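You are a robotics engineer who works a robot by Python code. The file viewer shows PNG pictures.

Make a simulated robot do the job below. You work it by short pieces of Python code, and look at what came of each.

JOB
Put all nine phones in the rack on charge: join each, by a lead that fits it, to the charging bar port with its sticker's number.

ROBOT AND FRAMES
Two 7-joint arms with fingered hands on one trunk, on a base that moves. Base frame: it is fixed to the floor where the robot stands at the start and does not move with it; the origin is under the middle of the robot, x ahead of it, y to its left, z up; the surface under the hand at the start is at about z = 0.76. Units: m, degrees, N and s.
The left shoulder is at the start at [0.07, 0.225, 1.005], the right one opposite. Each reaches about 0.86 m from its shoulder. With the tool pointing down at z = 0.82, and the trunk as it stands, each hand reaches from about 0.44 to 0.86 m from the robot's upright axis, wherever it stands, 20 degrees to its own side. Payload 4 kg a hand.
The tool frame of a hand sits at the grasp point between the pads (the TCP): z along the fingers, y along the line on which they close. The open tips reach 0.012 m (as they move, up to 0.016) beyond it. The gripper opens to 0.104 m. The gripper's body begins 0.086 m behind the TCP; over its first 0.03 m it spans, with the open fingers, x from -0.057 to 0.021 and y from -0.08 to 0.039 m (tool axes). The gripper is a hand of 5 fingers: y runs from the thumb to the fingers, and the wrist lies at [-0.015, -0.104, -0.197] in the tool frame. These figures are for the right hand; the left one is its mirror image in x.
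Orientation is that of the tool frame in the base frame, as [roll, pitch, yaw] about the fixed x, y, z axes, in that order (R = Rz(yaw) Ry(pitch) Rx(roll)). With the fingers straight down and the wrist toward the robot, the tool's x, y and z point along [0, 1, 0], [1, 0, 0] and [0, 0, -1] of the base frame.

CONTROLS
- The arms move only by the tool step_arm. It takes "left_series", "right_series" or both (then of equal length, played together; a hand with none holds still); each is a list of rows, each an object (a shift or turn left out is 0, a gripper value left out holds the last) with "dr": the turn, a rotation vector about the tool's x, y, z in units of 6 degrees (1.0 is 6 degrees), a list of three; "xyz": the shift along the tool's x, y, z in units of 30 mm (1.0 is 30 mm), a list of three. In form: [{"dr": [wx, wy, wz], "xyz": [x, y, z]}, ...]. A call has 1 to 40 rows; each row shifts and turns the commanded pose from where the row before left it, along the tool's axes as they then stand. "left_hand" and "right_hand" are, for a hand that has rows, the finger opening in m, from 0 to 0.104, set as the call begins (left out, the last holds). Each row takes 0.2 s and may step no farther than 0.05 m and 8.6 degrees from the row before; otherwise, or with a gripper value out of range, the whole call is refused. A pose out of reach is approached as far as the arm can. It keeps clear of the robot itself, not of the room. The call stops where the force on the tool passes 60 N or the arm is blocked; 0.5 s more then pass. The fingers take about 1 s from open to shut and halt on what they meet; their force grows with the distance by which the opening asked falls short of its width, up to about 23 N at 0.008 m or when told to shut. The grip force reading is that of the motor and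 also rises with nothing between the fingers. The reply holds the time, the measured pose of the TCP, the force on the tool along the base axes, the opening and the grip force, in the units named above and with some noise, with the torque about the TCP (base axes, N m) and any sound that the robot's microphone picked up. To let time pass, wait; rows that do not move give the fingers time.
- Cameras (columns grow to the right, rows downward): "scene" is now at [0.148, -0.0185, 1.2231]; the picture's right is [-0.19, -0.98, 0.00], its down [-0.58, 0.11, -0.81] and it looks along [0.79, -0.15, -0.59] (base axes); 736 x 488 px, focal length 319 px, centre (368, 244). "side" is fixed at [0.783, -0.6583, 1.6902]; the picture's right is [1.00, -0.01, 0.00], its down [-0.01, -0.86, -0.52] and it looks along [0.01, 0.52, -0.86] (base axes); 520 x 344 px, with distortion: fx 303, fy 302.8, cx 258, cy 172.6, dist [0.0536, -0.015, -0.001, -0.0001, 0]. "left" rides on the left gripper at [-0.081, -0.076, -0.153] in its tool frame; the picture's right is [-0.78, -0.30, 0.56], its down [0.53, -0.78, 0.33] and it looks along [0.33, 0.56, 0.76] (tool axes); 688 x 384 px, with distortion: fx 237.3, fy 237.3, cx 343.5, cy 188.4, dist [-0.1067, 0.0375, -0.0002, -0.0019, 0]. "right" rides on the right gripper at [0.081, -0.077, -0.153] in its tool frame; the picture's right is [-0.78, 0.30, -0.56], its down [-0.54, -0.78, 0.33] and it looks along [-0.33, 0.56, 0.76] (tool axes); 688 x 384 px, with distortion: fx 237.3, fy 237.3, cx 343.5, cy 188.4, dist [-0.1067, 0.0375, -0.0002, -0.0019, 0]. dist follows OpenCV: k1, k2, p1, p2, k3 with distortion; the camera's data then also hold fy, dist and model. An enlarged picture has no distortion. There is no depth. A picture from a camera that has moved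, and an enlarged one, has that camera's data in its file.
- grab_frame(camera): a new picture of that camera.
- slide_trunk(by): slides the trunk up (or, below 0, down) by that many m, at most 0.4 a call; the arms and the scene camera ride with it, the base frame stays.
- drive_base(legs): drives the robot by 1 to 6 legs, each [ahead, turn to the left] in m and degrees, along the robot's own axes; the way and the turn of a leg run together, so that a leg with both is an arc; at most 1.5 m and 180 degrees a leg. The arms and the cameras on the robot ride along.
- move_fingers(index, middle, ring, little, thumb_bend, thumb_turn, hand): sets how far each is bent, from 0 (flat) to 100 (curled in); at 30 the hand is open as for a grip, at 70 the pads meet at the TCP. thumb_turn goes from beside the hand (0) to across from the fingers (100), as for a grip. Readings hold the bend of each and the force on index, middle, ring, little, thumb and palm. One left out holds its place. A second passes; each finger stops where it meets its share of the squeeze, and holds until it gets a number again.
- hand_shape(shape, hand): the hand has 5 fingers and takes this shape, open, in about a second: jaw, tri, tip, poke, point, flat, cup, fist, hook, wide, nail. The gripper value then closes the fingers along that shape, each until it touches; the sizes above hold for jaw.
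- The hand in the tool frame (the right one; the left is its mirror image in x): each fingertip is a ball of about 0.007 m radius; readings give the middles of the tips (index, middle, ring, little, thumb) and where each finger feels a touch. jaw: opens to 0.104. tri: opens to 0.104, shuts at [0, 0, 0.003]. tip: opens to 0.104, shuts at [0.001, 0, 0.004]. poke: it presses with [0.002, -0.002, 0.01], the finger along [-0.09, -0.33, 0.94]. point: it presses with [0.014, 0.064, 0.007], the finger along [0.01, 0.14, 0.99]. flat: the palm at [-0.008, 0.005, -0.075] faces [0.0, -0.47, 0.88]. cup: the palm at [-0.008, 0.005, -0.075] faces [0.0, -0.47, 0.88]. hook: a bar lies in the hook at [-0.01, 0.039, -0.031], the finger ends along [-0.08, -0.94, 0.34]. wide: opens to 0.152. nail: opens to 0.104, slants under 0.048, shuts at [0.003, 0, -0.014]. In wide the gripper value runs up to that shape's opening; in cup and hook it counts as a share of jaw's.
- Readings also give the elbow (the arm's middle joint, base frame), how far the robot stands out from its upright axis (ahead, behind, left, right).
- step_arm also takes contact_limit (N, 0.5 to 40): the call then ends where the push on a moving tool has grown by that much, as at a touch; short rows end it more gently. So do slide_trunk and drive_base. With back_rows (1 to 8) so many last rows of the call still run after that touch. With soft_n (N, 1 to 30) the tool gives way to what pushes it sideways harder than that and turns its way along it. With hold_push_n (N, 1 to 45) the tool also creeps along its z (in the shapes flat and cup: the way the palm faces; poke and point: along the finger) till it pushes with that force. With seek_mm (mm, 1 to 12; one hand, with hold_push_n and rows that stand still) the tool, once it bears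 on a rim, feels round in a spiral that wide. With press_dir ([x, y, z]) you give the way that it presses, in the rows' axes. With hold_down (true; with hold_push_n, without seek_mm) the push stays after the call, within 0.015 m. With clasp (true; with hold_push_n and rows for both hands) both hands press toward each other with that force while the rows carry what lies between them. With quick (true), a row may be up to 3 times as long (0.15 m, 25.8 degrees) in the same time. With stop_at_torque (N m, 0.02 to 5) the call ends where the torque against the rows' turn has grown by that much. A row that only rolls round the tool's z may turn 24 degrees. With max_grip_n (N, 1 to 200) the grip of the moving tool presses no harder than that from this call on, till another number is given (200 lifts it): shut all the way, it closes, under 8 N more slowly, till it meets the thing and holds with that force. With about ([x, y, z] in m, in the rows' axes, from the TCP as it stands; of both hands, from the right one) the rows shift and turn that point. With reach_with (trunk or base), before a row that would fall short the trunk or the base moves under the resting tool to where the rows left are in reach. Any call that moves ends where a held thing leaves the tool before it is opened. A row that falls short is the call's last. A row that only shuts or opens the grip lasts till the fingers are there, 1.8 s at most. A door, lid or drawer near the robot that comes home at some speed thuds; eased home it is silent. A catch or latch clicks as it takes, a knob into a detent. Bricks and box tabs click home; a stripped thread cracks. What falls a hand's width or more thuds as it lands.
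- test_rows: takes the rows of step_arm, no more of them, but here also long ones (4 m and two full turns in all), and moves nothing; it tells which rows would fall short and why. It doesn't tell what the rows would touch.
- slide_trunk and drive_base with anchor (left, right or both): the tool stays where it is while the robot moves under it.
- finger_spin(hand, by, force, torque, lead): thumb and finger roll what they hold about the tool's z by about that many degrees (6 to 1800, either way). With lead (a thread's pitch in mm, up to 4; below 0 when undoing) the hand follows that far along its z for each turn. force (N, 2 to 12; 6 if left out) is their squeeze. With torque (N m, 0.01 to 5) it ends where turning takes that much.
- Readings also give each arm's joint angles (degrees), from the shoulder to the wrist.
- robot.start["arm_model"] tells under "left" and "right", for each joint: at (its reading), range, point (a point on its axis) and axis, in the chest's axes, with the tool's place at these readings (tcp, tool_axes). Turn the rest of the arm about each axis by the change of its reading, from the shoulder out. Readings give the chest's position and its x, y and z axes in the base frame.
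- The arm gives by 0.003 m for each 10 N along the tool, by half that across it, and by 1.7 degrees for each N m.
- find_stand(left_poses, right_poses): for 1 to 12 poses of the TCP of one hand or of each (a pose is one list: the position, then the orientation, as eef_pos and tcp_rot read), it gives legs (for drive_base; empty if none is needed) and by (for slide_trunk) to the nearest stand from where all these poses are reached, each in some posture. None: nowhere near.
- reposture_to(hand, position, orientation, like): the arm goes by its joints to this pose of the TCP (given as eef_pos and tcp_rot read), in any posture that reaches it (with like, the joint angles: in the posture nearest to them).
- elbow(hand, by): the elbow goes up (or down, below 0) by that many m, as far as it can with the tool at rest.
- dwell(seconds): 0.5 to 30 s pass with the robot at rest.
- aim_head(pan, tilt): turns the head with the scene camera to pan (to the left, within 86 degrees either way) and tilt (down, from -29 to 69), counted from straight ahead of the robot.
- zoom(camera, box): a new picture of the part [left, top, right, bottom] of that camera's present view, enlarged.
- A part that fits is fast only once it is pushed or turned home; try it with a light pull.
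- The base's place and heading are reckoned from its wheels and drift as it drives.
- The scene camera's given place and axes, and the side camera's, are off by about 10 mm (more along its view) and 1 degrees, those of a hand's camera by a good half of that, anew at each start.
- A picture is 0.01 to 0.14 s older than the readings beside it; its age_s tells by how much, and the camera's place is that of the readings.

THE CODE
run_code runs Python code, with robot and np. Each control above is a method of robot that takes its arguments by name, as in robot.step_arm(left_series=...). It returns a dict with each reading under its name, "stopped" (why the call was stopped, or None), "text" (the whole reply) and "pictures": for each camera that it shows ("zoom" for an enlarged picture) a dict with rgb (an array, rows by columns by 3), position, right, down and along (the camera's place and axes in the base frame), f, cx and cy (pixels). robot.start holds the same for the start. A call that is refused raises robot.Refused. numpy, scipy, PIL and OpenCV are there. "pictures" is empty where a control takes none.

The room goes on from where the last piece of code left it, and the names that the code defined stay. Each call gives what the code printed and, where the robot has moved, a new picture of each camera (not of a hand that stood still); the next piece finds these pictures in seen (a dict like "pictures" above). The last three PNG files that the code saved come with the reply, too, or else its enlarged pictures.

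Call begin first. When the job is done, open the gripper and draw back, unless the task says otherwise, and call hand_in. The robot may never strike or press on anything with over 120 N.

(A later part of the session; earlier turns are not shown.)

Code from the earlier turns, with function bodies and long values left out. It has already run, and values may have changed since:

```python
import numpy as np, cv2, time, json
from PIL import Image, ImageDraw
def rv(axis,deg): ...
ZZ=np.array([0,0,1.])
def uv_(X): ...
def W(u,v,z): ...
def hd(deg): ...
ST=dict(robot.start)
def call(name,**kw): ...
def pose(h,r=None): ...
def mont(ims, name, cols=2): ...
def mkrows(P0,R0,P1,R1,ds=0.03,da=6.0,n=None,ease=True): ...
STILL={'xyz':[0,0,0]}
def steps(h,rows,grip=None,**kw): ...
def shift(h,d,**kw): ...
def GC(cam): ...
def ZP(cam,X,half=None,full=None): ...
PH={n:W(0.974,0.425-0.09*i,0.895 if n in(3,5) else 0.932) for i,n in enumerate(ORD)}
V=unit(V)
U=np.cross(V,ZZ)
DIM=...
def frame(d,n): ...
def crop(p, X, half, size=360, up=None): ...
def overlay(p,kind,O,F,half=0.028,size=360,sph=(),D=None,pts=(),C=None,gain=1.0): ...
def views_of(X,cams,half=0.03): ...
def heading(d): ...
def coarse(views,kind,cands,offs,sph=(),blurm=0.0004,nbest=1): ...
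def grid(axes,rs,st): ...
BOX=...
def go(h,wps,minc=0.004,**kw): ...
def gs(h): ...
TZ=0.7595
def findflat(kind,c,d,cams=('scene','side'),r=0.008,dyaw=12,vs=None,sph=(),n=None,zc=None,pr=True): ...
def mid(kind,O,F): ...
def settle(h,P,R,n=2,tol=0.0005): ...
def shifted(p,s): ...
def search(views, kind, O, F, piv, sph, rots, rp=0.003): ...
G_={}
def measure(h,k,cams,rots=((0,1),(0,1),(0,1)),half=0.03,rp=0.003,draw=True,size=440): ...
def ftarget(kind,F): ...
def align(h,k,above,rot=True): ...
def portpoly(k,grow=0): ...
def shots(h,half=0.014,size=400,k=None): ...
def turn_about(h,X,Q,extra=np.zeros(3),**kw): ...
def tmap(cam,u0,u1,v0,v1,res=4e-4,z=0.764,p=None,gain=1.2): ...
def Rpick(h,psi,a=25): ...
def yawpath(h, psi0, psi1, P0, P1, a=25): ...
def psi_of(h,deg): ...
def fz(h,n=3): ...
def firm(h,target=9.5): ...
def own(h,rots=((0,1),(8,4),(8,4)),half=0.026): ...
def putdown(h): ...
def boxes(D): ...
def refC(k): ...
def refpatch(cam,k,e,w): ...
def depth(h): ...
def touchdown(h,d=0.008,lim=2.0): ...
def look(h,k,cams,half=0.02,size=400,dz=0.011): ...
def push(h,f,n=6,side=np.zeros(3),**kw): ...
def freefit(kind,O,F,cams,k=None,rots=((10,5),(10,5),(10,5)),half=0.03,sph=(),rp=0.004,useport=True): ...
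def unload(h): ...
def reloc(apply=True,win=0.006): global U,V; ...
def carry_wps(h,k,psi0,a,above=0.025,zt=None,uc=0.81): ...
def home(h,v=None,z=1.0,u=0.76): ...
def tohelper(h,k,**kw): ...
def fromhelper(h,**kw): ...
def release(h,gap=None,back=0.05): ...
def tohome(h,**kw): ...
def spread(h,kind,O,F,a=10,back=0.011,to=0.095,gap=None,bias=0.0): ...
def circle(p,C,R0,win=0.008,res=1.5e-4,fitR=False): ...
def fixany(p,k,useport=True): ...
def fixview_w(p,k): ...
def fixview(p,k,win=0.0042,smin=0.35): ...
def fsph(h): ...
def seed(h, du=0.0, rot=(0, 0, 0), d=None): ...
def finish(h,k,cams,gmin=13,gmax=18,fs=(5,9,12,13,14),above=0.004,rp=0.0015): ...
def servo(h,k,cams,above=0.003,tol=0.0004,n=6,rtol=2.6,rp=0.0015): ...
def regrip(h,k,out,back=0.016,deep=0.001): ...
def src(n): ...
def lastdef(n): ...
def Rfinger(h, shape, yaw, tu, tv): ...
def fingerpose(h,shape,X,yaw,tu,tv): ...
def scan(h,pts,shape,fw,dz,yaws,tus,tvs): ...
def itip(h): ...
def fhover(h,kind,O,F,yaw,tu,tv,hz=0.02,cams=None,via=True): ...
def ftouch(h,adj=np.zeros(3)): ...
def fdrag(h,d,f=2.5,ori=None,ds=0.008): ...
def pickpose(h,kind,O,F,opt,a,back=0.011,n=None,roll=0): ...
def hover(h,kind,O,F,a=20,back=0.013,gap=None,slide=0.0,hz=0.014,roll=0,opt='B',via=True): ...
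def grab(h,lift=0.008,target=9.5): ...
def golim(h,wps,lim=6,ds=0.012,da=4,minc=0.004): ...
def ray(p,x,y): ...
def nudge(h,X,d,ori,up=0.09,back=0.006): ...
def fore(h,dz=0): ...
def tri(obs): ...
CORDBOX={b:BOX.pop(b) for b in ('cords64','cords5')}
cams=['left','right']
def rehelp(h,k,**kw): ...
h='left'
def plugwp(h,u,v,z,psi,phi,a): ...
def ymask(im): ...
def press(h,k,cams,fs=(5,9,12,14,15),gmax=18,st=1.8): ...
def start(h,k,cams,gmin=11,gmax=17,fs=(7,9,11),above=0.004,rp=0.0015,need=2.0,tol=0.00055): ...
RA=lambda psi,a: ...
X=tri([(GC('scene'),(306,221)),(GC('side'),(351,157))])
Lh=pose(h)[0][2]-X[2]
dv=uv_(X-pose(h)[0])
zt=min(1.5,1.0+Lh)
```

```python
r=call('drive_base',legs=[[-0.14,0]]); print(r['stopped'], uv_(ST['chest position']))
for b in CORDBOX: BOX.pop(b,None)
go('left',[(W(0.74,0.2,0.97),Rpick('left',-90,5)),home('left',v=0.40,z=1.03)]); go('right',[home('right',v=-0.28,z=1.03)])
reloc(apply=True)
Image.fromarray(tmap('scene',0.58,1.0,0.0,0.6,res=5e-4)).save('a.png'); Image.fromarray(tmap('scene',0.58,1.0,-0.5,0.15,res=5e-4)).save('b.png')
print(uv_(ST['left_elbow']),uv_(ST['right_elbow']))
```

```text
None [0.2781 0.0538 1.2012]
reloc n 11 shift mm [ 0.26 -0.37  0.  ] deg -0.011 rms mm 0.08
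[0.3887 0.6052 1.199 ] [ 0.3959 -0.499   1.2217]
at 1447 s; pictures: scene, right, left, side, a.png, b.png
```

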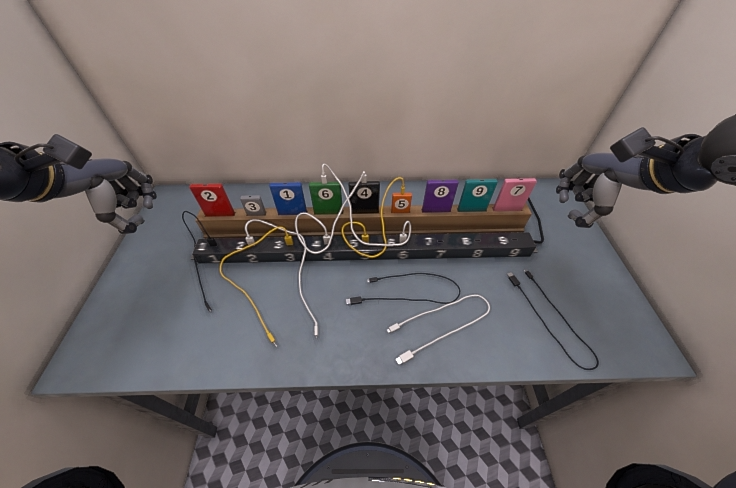

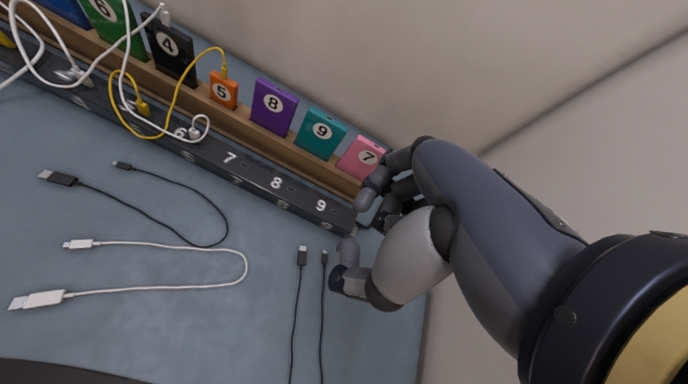

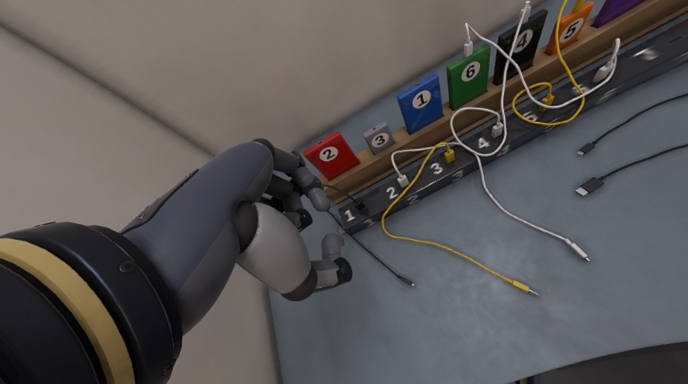

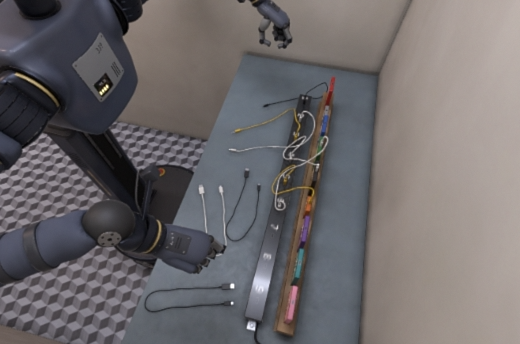

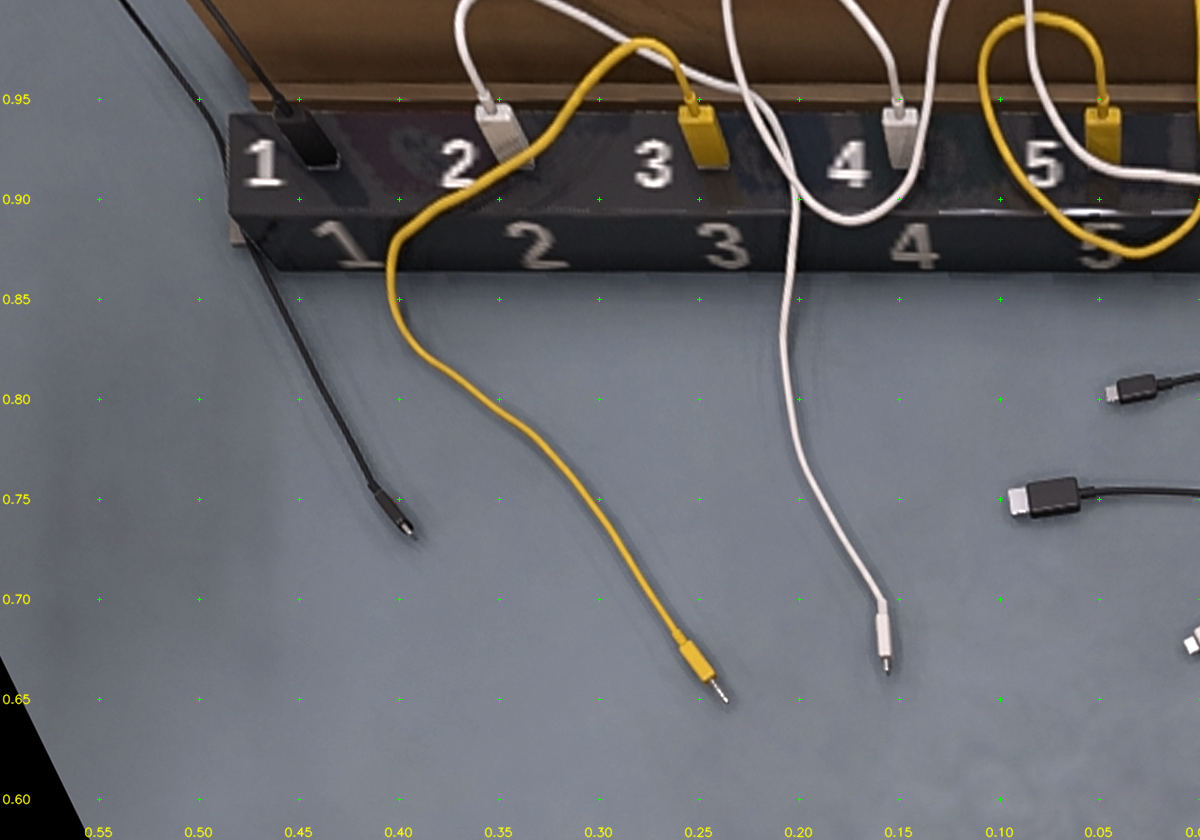

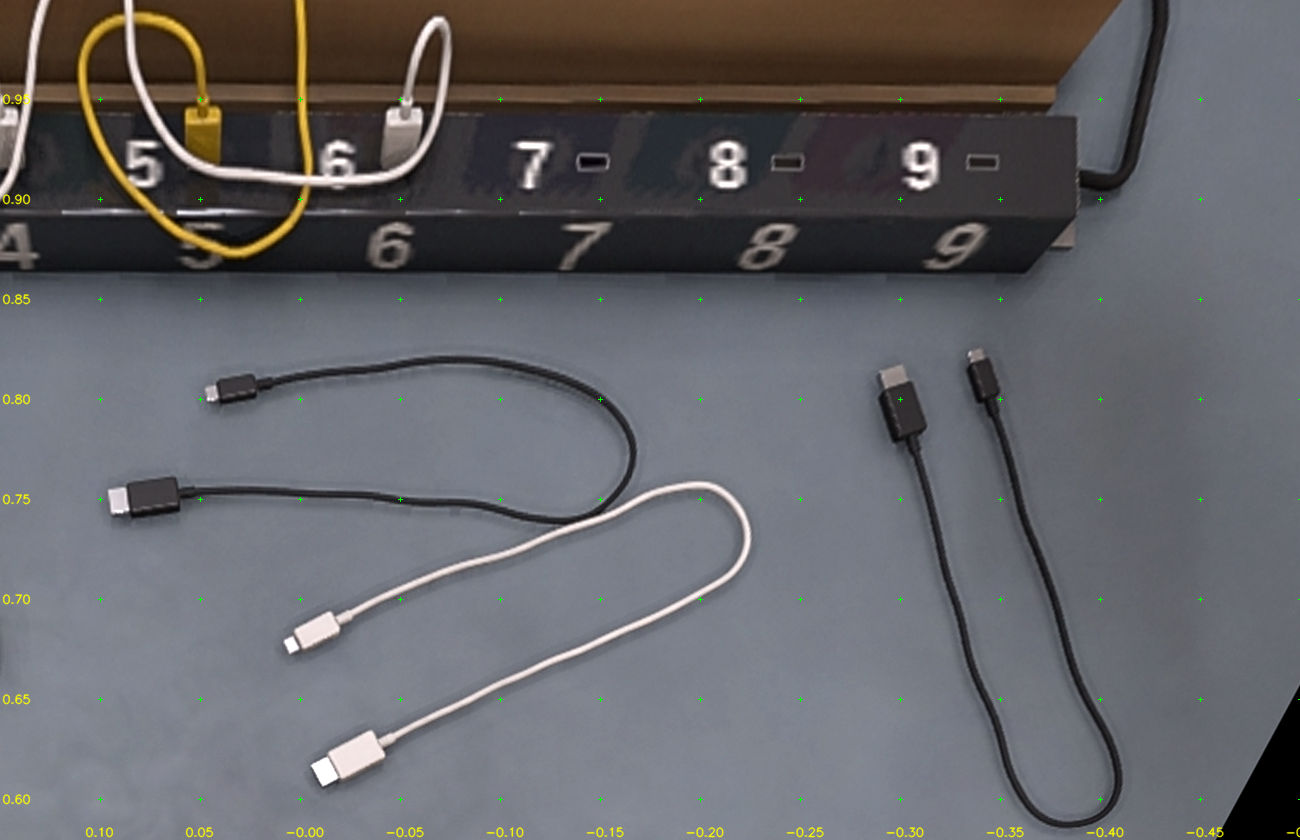

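```python
code='''
def rollfit(kind,c,psi,cams,r=0.008,rolls=(0,30,60,75,90,105,120,150),dyaw=12,sph=()):
    D=DIM[kind]; vs=views_of(np.array([c[0],c[1],TZ+0.005]),cams,0.03+r); best=None
    for ro in rolls:
        zc=TZ+abs(np.cos(np.radians(ro)))*D['T']/2+abs(np.sin(np.radians(ro)))*D['W']/2-0.0005*abs(np.sin(np.radians(2*ro))); cands=[]
        for y in np.arange(-dyaw,dyaw+.1,4):
            d=hd(psi+y); F=frame(d,rv(d,ro+1e-9)@ZZ); cands.append((np.array([c[0],c[1],zc])+d*D['L']/2,F))
        s,O,F=coarse(vs,kind,cands,grid([U,V],[r,r],0.001),sph); print(ro,round(s,2),end='; ')
        if best is None or s>best[0]: best=(s,O,F,ro)
    s,O,F,ro=best; print('\\nbest roll',ro,'mid',uv_(mid(kind,O,F)),'hd',round(heading(F[:,0]),1))
    return O,F,vs
'''
open('lib43.py','w').write(code); exec(code)
h='left'
go(h,[(W(0.72,0.36,0.86),Rpick(h,-150,0))])
ims=[]
OM,FM,vs=rollfit('M',W(0.74,0.402,0),-145,['left','scene'])
ims+=[np.clip(crop(p,mid('M',OM,FM),0.025,350)['rgb']*1.6,0,255).astype(np.uint8) for p in vs]+[overlay(p,'M',OM,FM,0.025,350,gain=1.6) for p in vs]
OC,FC,vs=rollfit('C',W(0.68,0.158,0),-176,['left','scene'])
ims+=[crop(p,mid('C',OC,FC),0.025,350)['rgb'] for p in vs]+[overlay(p,'C',OC,FC,0.025,350) for p in vs]
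mont(ims,'a.png',4)
```

```text
0 0.35; 30 0.35; 60 0.33; 75 0.38; 90 0.41; 105 0.35; 120 0.34; 150 0.31; 
best roll 90 mid [0.747  0.405  0.7644] hd -145.0
0 0.38; 30 0.45; 60 0.43; 75 0.54; 90 0.5; 105 0.44; 120 0.43; 150 0.38; 
best roll 75 mid [0.679  0.157  0.7656] hd -176.0
at 1450 s; pictures: scene, left, side, a.png
```

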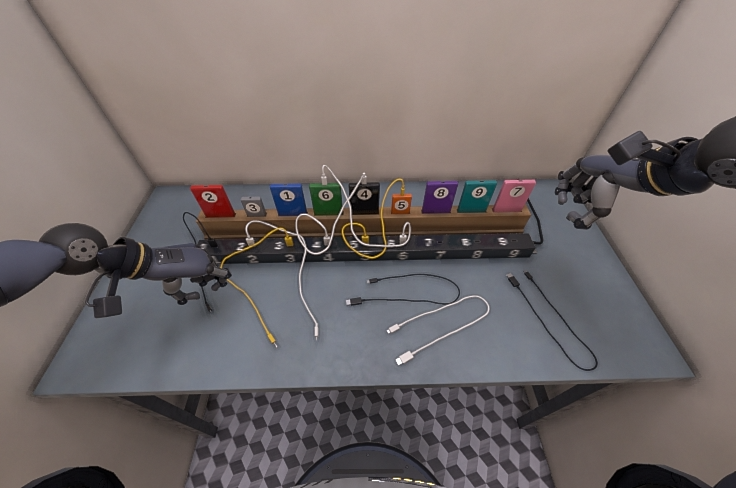

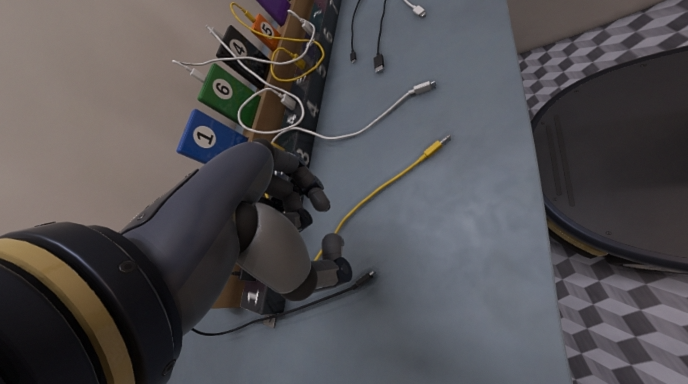

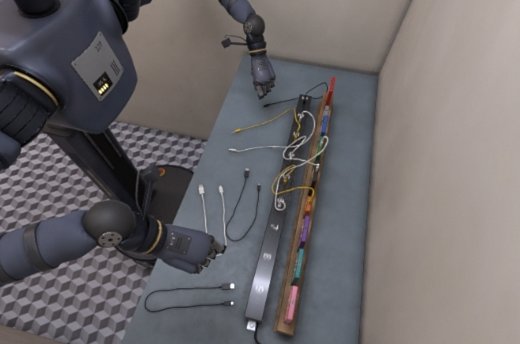

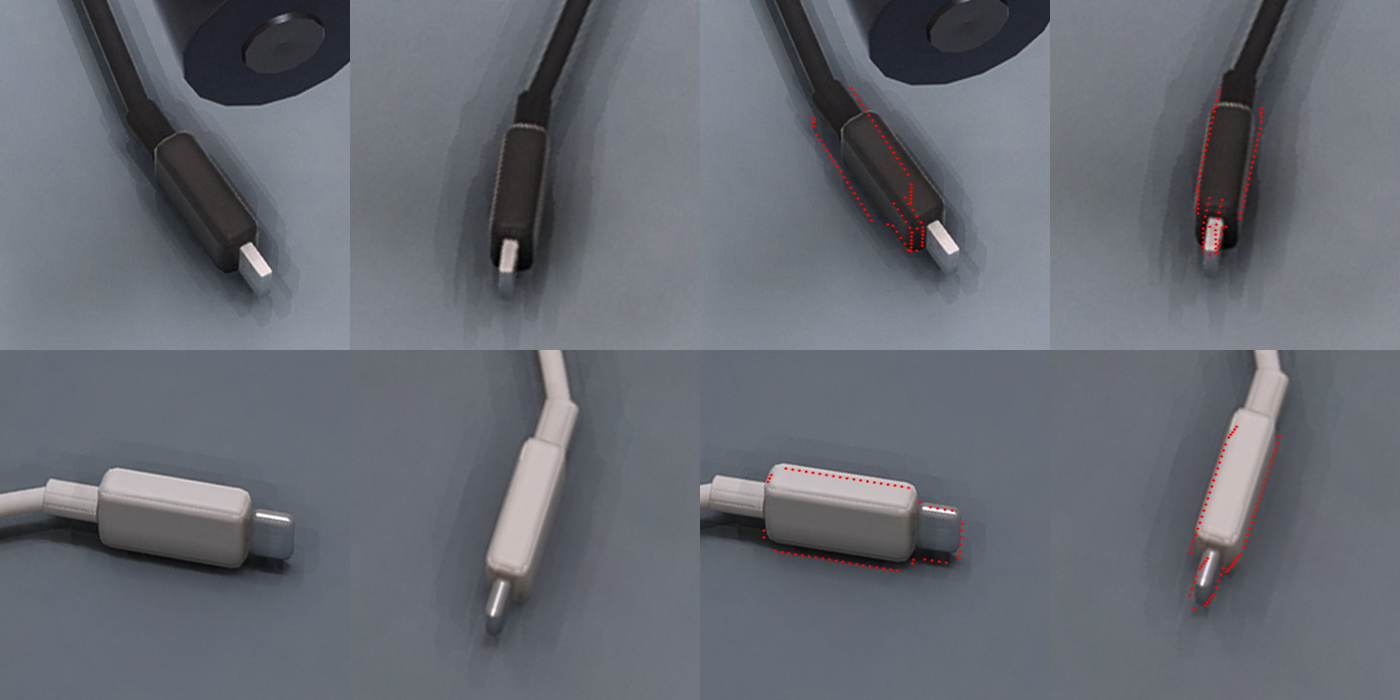

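```python
code='''
def topple(h,kind,m,psi,sgn,ori=None):
    # stroke across the top of a plug that stands on its edge, toward heading psi+sgn*90
    d=hd(psi+sgn*90); D=DIM[kind]; ori=ori or (psi+(90 if h=='left' else -90),8,0)
    if ST[h+'_shape']!='point': call('hand_shape',shape='point',hand=h)
    X=np.array([m[0],m[1],TZ+D['T']+0.0085]); z0=max(itip(h)[2]-X[2],0.03)
    go(h,[fingerpose(h,'point',X-d*0.017+ZZ*z0,*ori),fingerpose(h,'point',X-d*0.017+ZZ*0.008,*ori)],ds=0.015)
    settle(h,*fingerpose(h,'point',X-d*0.017,*ori)); ims=[crop(ZP(h,X,0.04),X,0.04,300)['rgb']]
    P,R=pose(h); r=call('step_arm',contact_limit=3,**{h+'_series':mkrows(P,R,P+d*0.027,R,0.002,ease=False)}); print('stroke',r['stopped'],uv_(itip(h)))
    ims+=[crop(ZP(h,X,0.04),X,0.04,300)['rgb']]
    shift(h,ZZ*0.015,ds=0.004); shift(h,ZZ*0.035+hd(ori[0])*0.02); steps(h,[STILL]*2)
    ims+=[crop(ZP(h,X,0.04),X,0.04,300)['rgb']]
    return [np.clip(i*1.4,0,255).astype(np.uint8) for i in ims]
def oriv(yaw,lean):
    return (yaw,float(np.degrees(np.arctan(np.tan(np.radians(lean))*np.cos(np.radians(yaw))))),float(np.degrees(np.arctan(np.tan(np.radians(lean))*np.sin(np.radians(yaw))))))
'''
open('lib43.py','a').write(code); exec(code)
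OM,FM,vs=rollfit('M',W(0.740,0.400,0),-145,['left','scene'],rolls=(90,),r=0.006,dyaw=8)
OM,FM,im=freefit('M',OM,FM,['left','scene'],rots=((4,4),(4,4),(4,4)),rp=0.003); m=mid('M',OM,FM); print(uv_(m))
ims=im+topple(h,'M',m,heading(FM[:,0]),-1,oriv(-55,8))
mont(ims,'a.png',5)
```

```text
90 0.39; 
best roll 90 mid [0.746  0.404  0.7644] hd -145.0
tip [733.7 394.7 766.7] d [-0.7871 -0.6168 -0.0011] n [-0.6153  0.785   0.0723] [(152, 0.52), (160, 0.59)] [None, None] [[0.1, 0.4], [0.3, 0.1]]
[0.7462 0.4045 0.7667]
stroke None [0.7406 0.4122 0.7743]
at 1461 s; pictures: scene, left, side, a.png
```

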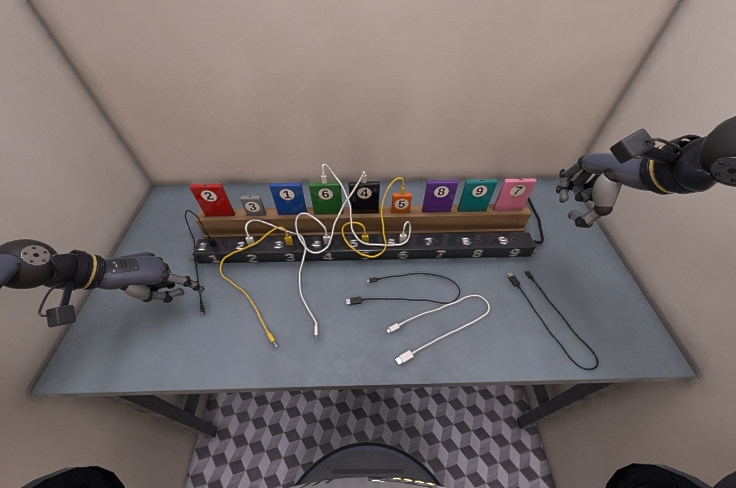

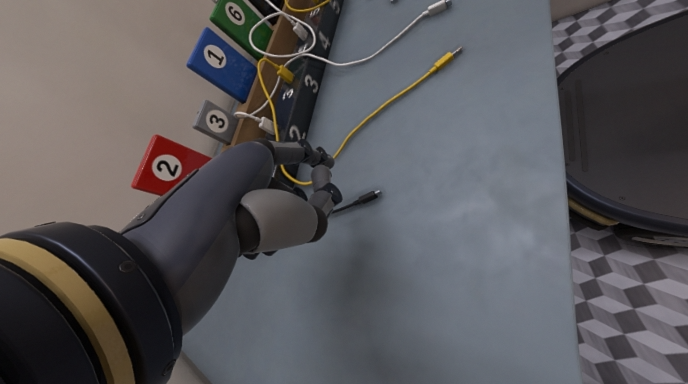

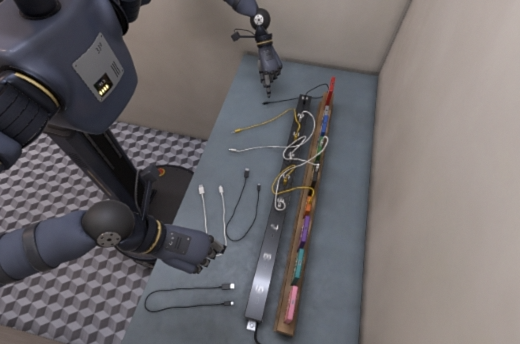

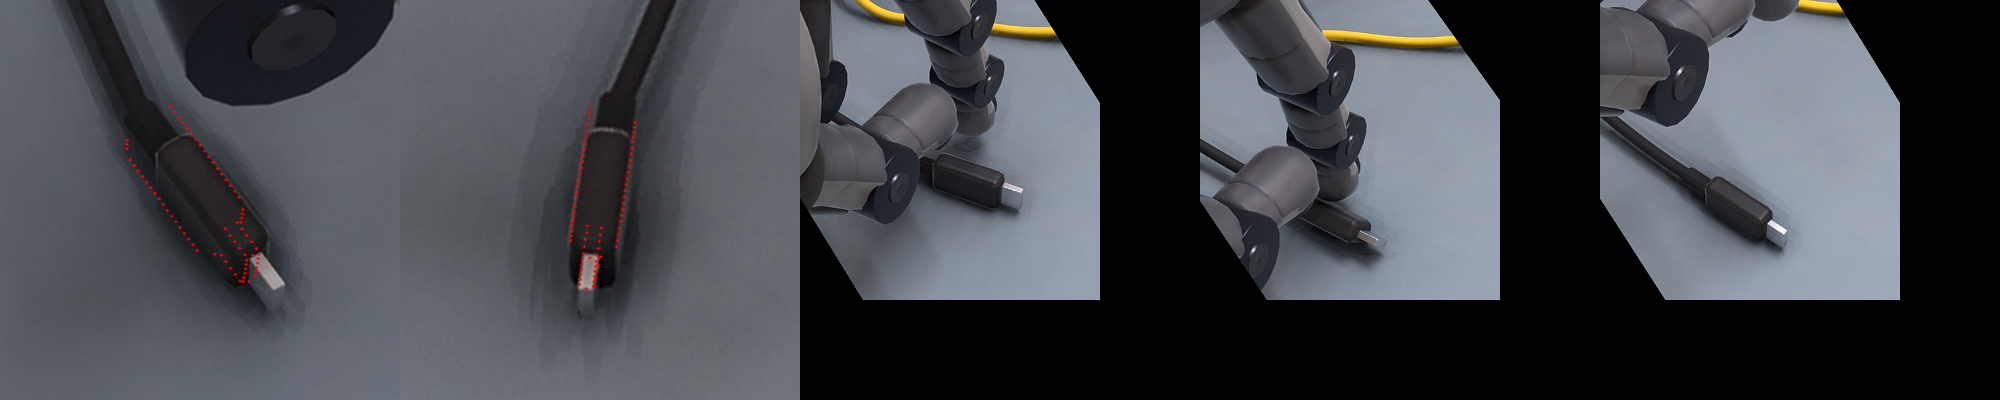

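```python
for kk in 'MC':
    D=dict(DIM[kk]); D['W'],D['T']=D['T'],D['W']; D['ws'],D['ts']=D['ts'],D['ws']; DIM[kk+'e']=D
OM,FM,vs=findflat('Me',W(0.733,0.412,0),hd(-158),cams=[h],r=0.012,dyaw=16); ims=[overlay(vs[0],'Me',OM,FM,0.03,400,gain=1.5)]
shift(h,ZZ*0.02)
ims+=hover(h,'Me',OM,FM,a=5,back=0.011,gap=0.016,hz=0.018)
mont(ims,'a.png',3)
```

```text
Me score 0.46 mid [0.7364 0.4133 0.7644] hd -160.8 [(148, 0.53)]
Me score 0.39 mid [0.7372 0.4132 0.7644] hd -160.4 [(129, 0.64)]
at 1468 s; pictures: scene, left, side, a.png
```

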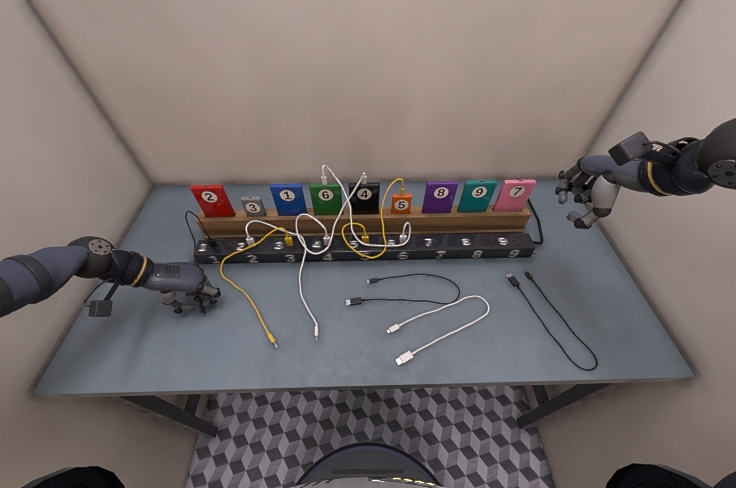

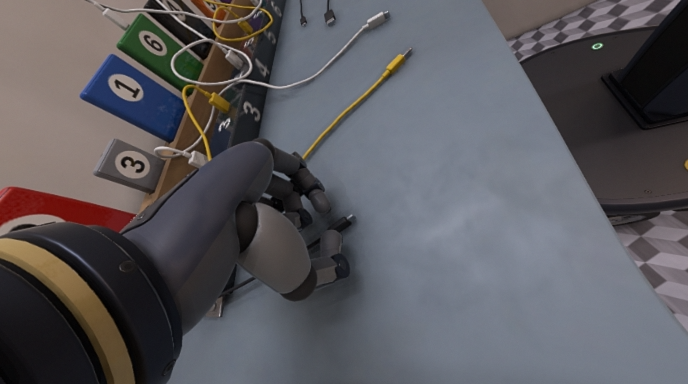

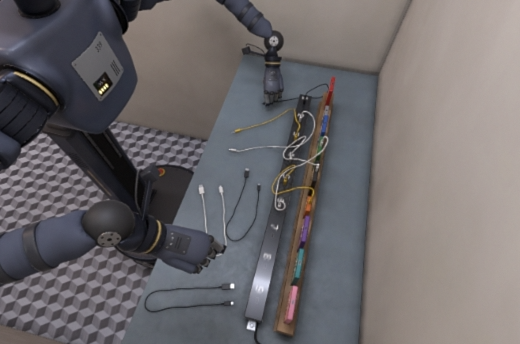

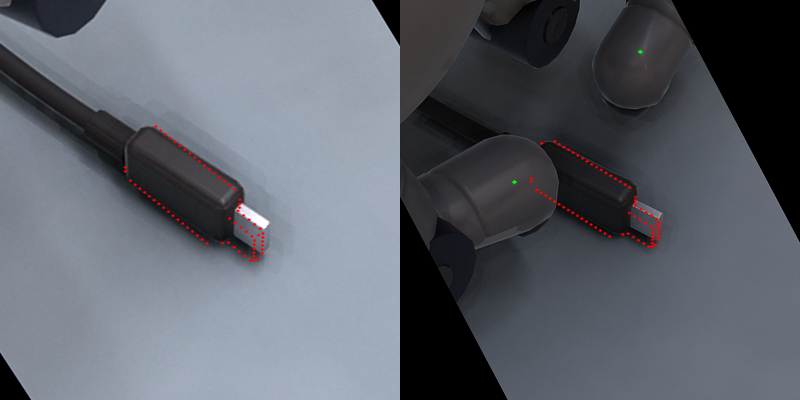

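```python
ims=grab(h,target=6)
if len(ims)>1:
    go(h,[(W(0.74,0.40,0.86),Rpick(h,-165,5)),(W(0.70,0.38,0.95),Rpick(h,-170,5)),(W(0.60,0.36,0.90),Rpick(h,-170,5)),(W(0.56,0.35,0.84),Rpick(h,-170,5))],ds=0.012,da=4); gs(h)
    print(uv_(ST[h+'_elbow']))
mont([np.clip(i*1.4,0,255).astype(np.uint8) for i in ims],'a.png',3)
```

```text
touch True tip z [0.7682 0.7678] [0.8, 0.0, 0.0, 0.1, 0.0, 0.0] F [-0.1, 0.3, 0.3]
gap 0.0029 motor 5.8 ff [7.3, 0.1, 0.0, 0.0, 5.0] tips [-0.0049, 0.0058, -0.0136] [-0.0034, -0.0114, -0.0148] touch ([-0.0046, 0.003, -0.0109], [-0.0031, -0.0058, -0.0116]) F [-1.0, 0.0, 3.0] z 0.7528
gap 0.0026 motor 5.1 ff [3.4, 0.0, 0.1, 0.1, 3.4] tips [-0.0049, 0.0058, -0.0136] [-0.0035, -0.0105, -0.016] touch ([-0.0044, 0.0008, -0.014], [-0.0026, -0.0046, -0.014]) F [-0.5, -0.3, 0.1] z 0.7585
max_grip 5.9 gap 0.0021 motor 5.3 ff [4.9, 0.0, 0.0, 0.0, 4.8] tips [-0.0049, 0.0058, -0.0136] [-0.0032, -0.0113, -0.0148] touch ([-0.0031, 0.0012, -0.013], [-0.0031, -0.0051, -0.0142]) F [0.4, -0.1, -0.8] z 0.7585
own [(113, 0.47)] pinch [-11.9   2.9   3.9] tilt a 3.7 skew -3.9 roll 0.2
gap 0.0021 motor 6.1 ff [4.7, 0.0, 0.1, 0.0, 4.8] tips [-0.0049, 0.0058, -0.0136] [-0.0032, -0.0113, -0.0148] touch ([-0.0034, 0.0012, -0.013], [-0.0029, -0.0049, -0.0127]) F [0.5, 0.1, 0.5] z 0.8403
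[0.3578 0.609  1.2007]
at 1484 s; pictures: scene, left, side, a.png
```

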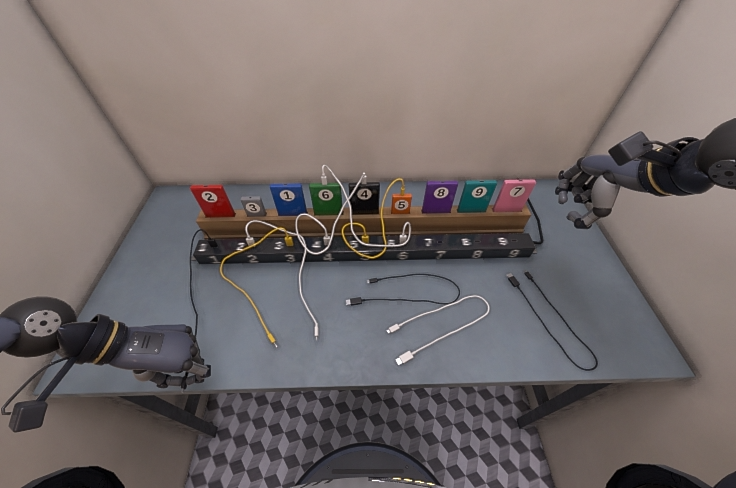

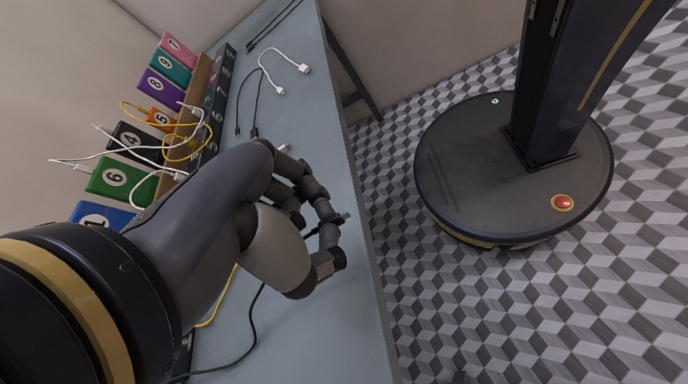

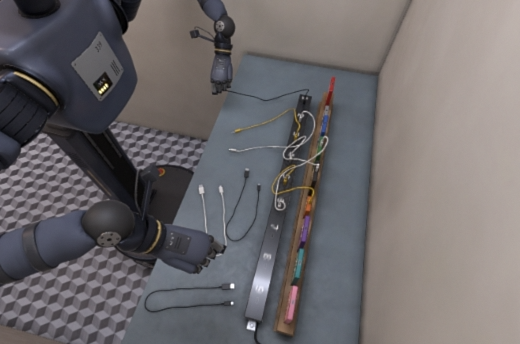

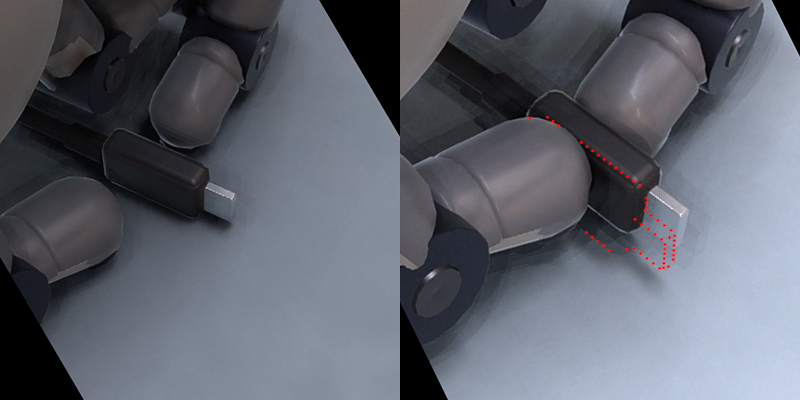

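```python
go(h,[(W(0.60,0.355,0.80),Rpick(h,-160,5)),(W(0.64,0.36,0.768),Rpick(h,-150,5))],ds=0.008,da=3)
P,R=pose(h); call('step_arm',contact_limit=2.0,left_series=mkrows(P,R,P-ZZ*0.012,R,0.002,ease=False)); shift(h,ZZ*0.002)
for gp in (0.008,0.014,0.022): steps(h,[STILL]*2,grip=gp)
shift(h,ZZ*0.02,ds=0.005); shift(h,ZZ*0.05); steps(h,[STILL]*3)
X=W(0.65,0.37,0.763)
mont([np.clip(crop(p,X,0.06,450)['rgb']*1.4,0,255).astype(np.uint8) for p in views_of(X,['left','side'],0.07)],'a.png',2)
```

```text
at 1495 s; pictures: scene, left, side, a.png
```

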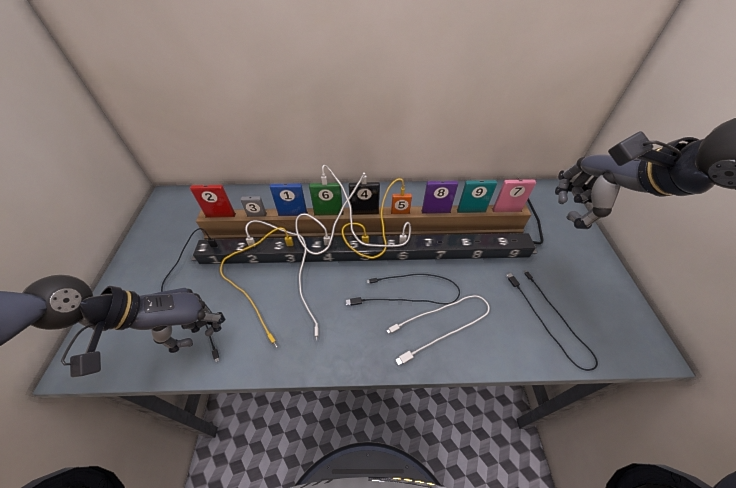

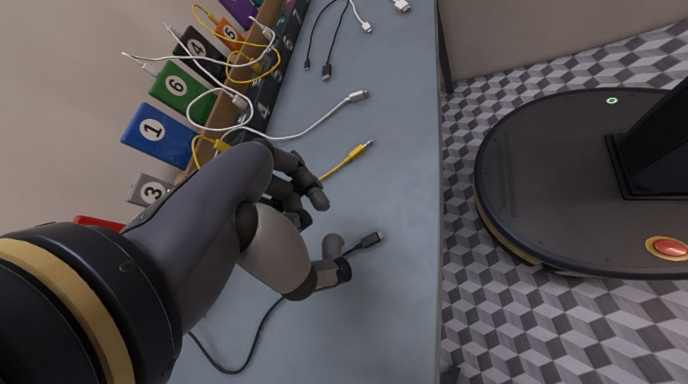

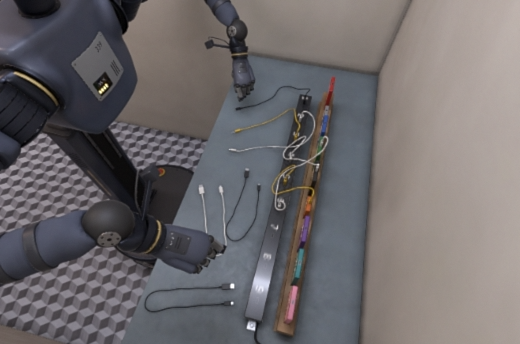

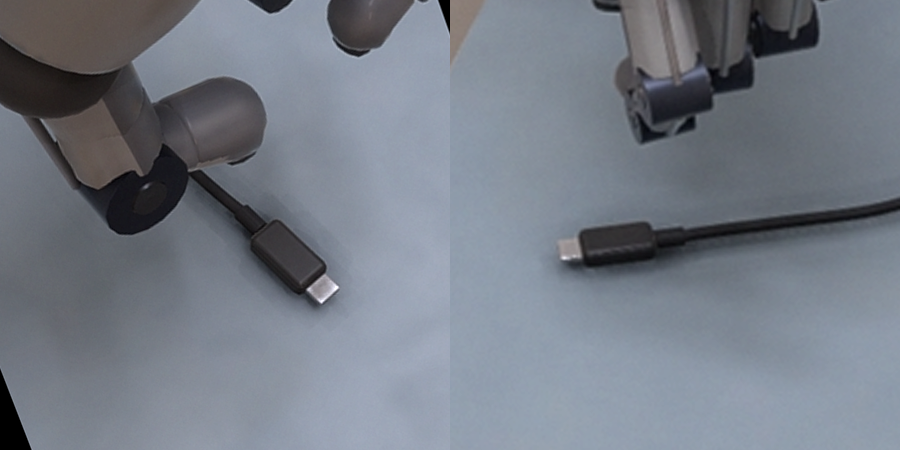

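```python
OM,FM,vs=findflat('M',W(0.637,0.365,0),hd(-152),cams=[h,'side'],r=0.012,dyaw=16,sph=fsph(h))
ims=hover(h,'M',OM,FM,a=0,back=0.013)
ims+=grab(h,target=7)
mont([np.clip(i*1.4,0,255).astype(np.uint8) for i in ims],'a.png',3); print(uv_(ST[h+'_elbow']))
```

```text
M score 0.44 mid [0.6366 0.3574 0.7631] hd -150.0 [(150, 0.52), (144, 0.65)]
M score 0.43 mid [0.6371 0.3578 0.7625] hd -151.3 [(135, 0.76)]
touch True tip z [0.7661 0.768 ] [1.3, 0.0, 0.0, 0.0, 0.1, 0.0] F [0.6, -0.3, 1.2]
gap 0.0069 motor 4.9 ff [5.9, 0.0, 0.0, 0.1, 4.2] tips [-0.0034, 0.0088, -0.014] [-0.0032, -0.0133, -0.016] touch ([-0.003, 0.0061, -0.011], [-0.0029, -0.0069, -0.0128]) F [0.5, -0.7, 2.3] z 0.752
gap 0.0067 motor 4.8 ff [3.4, 0.0, 0.0, 0.0, 3.3] tips [-0.0034, 0.0088, -0.014] [-0.0032, -0.0133, -0.016] touch ([-0.0017, 0.0038, -0.0109], [-0.0033, -0.0068, -0.0128]) F [0.7, -0.7, 0.1] z 0.7604
max_grip 7.3 gap 0.0058 motor 7.5 ff [6.2, 0.0, 0.0, 0.1, 6.2] tips [-0.0045, 0.0083, -0.013] [-0.0032, -0.0133, -0.016] touch ([-0.0019, 0.0039, -0.0098], [-0.0021, -0.0075, -0.0103]) F [-0.1, -0.2, 0.3] z 0.7603
own [(112, 0.98)] pinch [-13.9   2.8   6.2] tilt a -0.5 skew -0.1 roll 1.3
[0.4127 0.6004 1.1564]
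at 1505 s; pictures: scene, left, side, a.png
```

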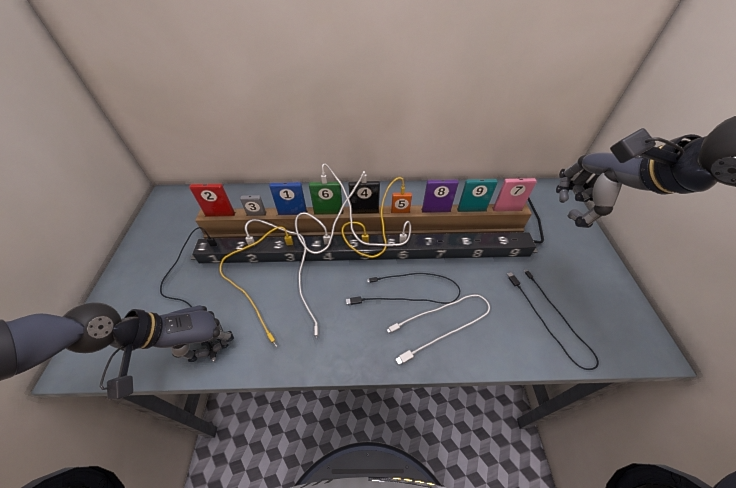

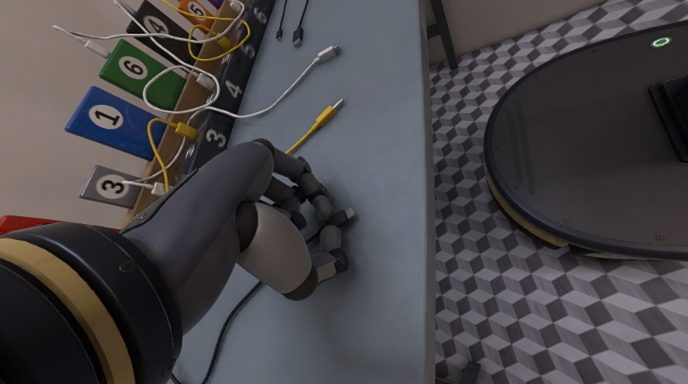

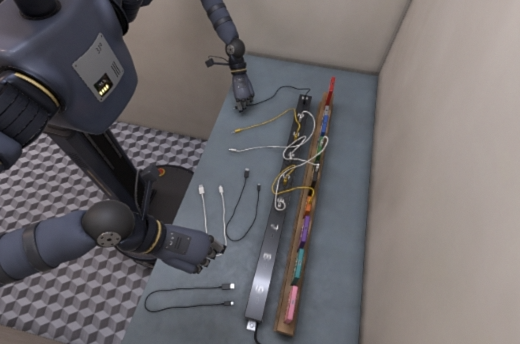

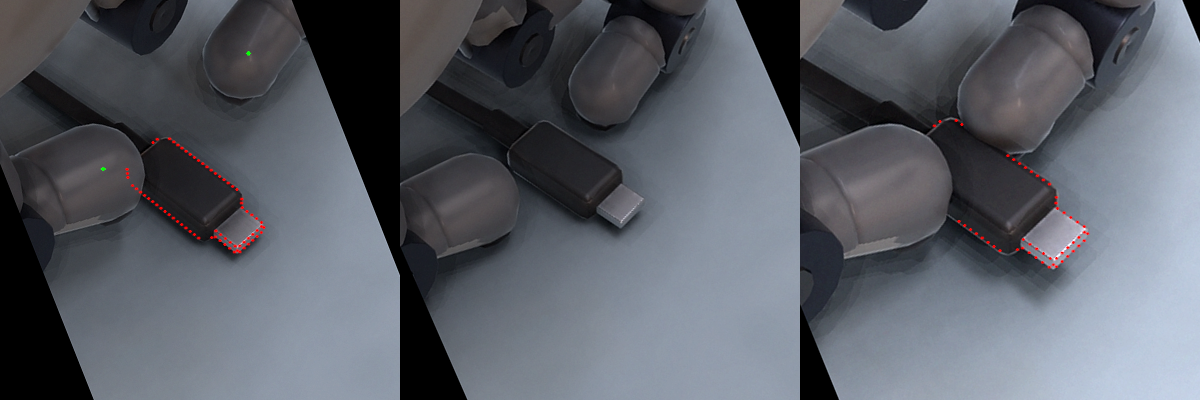

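```python
k=('p',1); c=uv_(PH[1])
go(h,[plugwp(h,0.64,0.345,0.83,-152,0,0),plugwp(h,0.75,0.29,0.97,-168,35,0),plugwp(h,0.91,c[1],1.0,-180,90,0),plugwp(h,c[0],c[1],c[2]+0.036,-180,90,0)],ds=0.018,da=5); gs(h)
tohelper('right',k,du=-0.05,dz=0.15,dist=0.36)
measure(h,k,cams,rots=((8,8),(8,4),(8,4)),rp=0.004)
mont(G_[h]['ims'],'a.png',2); gs(h)
```

```text
gap 0.0058 motor 7.6 ff [5.9, 0.0, 0.0, 0.0, 6.0] tips [-0.0045, 0.0083, -0.013] [-0.0032, -0.0133, -0.016] touch ([-0.0019, 0.0043, -0.0102], [-0.002, -0.0077, -0.0098]) F [0.5, -0.1, 0.2] z 0.97
helper [1.0375 0.0258 1.0612]
tip-port mm [-1.31  0.06 27.01] rot uvz [-0.3  2.9 -2.1] [(117, 0.91), (88, 0.42)] [('stk', 1.0, [-0.1, -0.2, -0.3]), (0.79, [2.7, -0.5, -0.4])] S [[-0.0, 0.0], [-0.0, -0.0]] pinch [-16.6   3.    6.7]
gap 0.0056 motor 7.2 ff [6.4, 0.1, 0.1, 0.0, 6.6] tips [-0.0043, 0.008, -0.0141] [-0.0035, -0.014, -0.0149] touch ([-0.0031, 0.0025, -0.0084], [-0.0037, -0.0075, -0.011]) F [-0.1, 0.2, 0.8] z 0.9703
at 1520 s; pictures: scene, right, left, side, a.png
```

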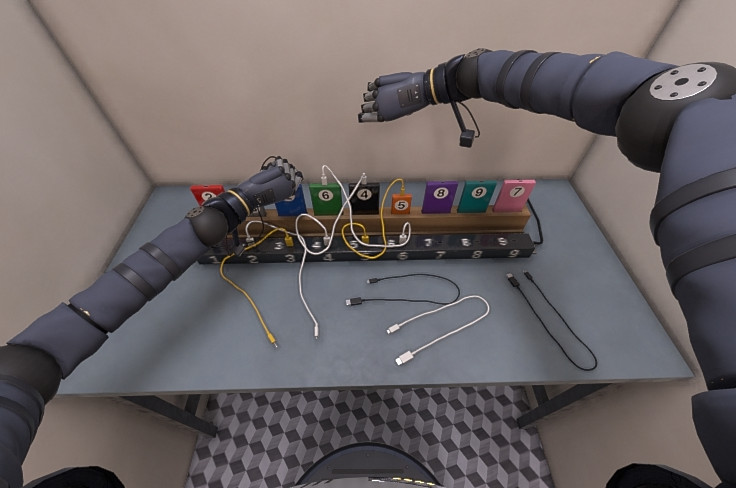

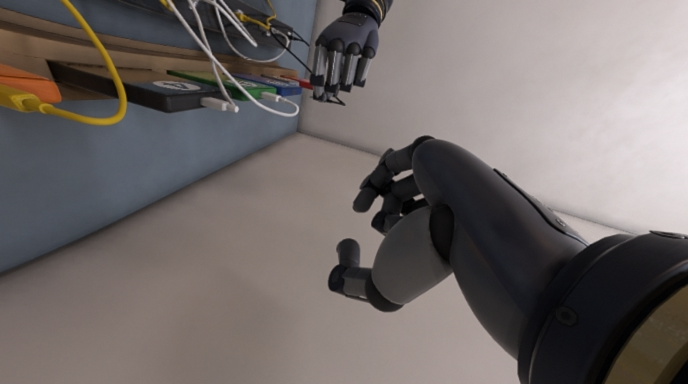

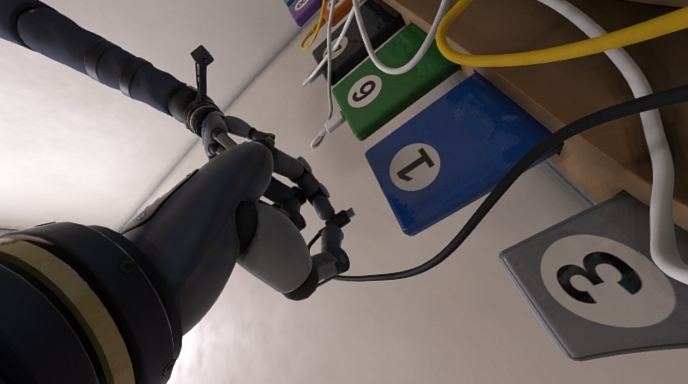

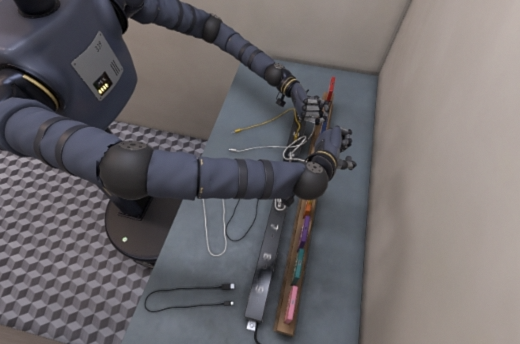

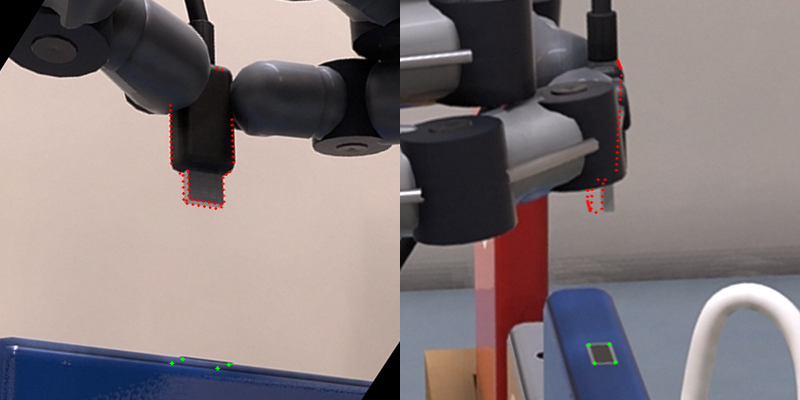

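```python
rehelp('right',k,du=-0.025,dz=0.125,dist=0.36,yaw=30)
seed(h,du=0.002,rot=(0,-2.5,0))
measure(h,k,cams,rots=((4,4),(4,4),(4,4)),rp=0.0015)
mont(G_[h]['ims']+shots(h,k=k,size=400)[2:],'a.png',4); gs(h)
```

```text
helper [1.0625 0.0258 1.0362]
tip-port mm [-1.18  0.14 26.76] rot uvz [ 0.   3.5 -2.3] [(116, 0.98), (102, 0.68)] [('stk', 1.0, [-0.2, -0.3, -0.3]), (0.8, [1.7, -0.0, 0.2])] S [[-0.0, 0.0], [-0.0, -0.0]] pinch [-16.5   2.9   6.8]
gap 0.0056 motor 7.2 ff [6.2, 0.0, 0.0, 0.1, 6.6] tips [-0.0043, 0.008, -0.0141] [-0.0035, -0.014, -0.0149] touch ([-0.0029, 0.0035, -0.009], [-0.0032, -0.0071, -0.0109]) F [0.5, 1.2, -0.6] z 0.9699
at 1521 s; pictures: scene, right, side, a.png
```

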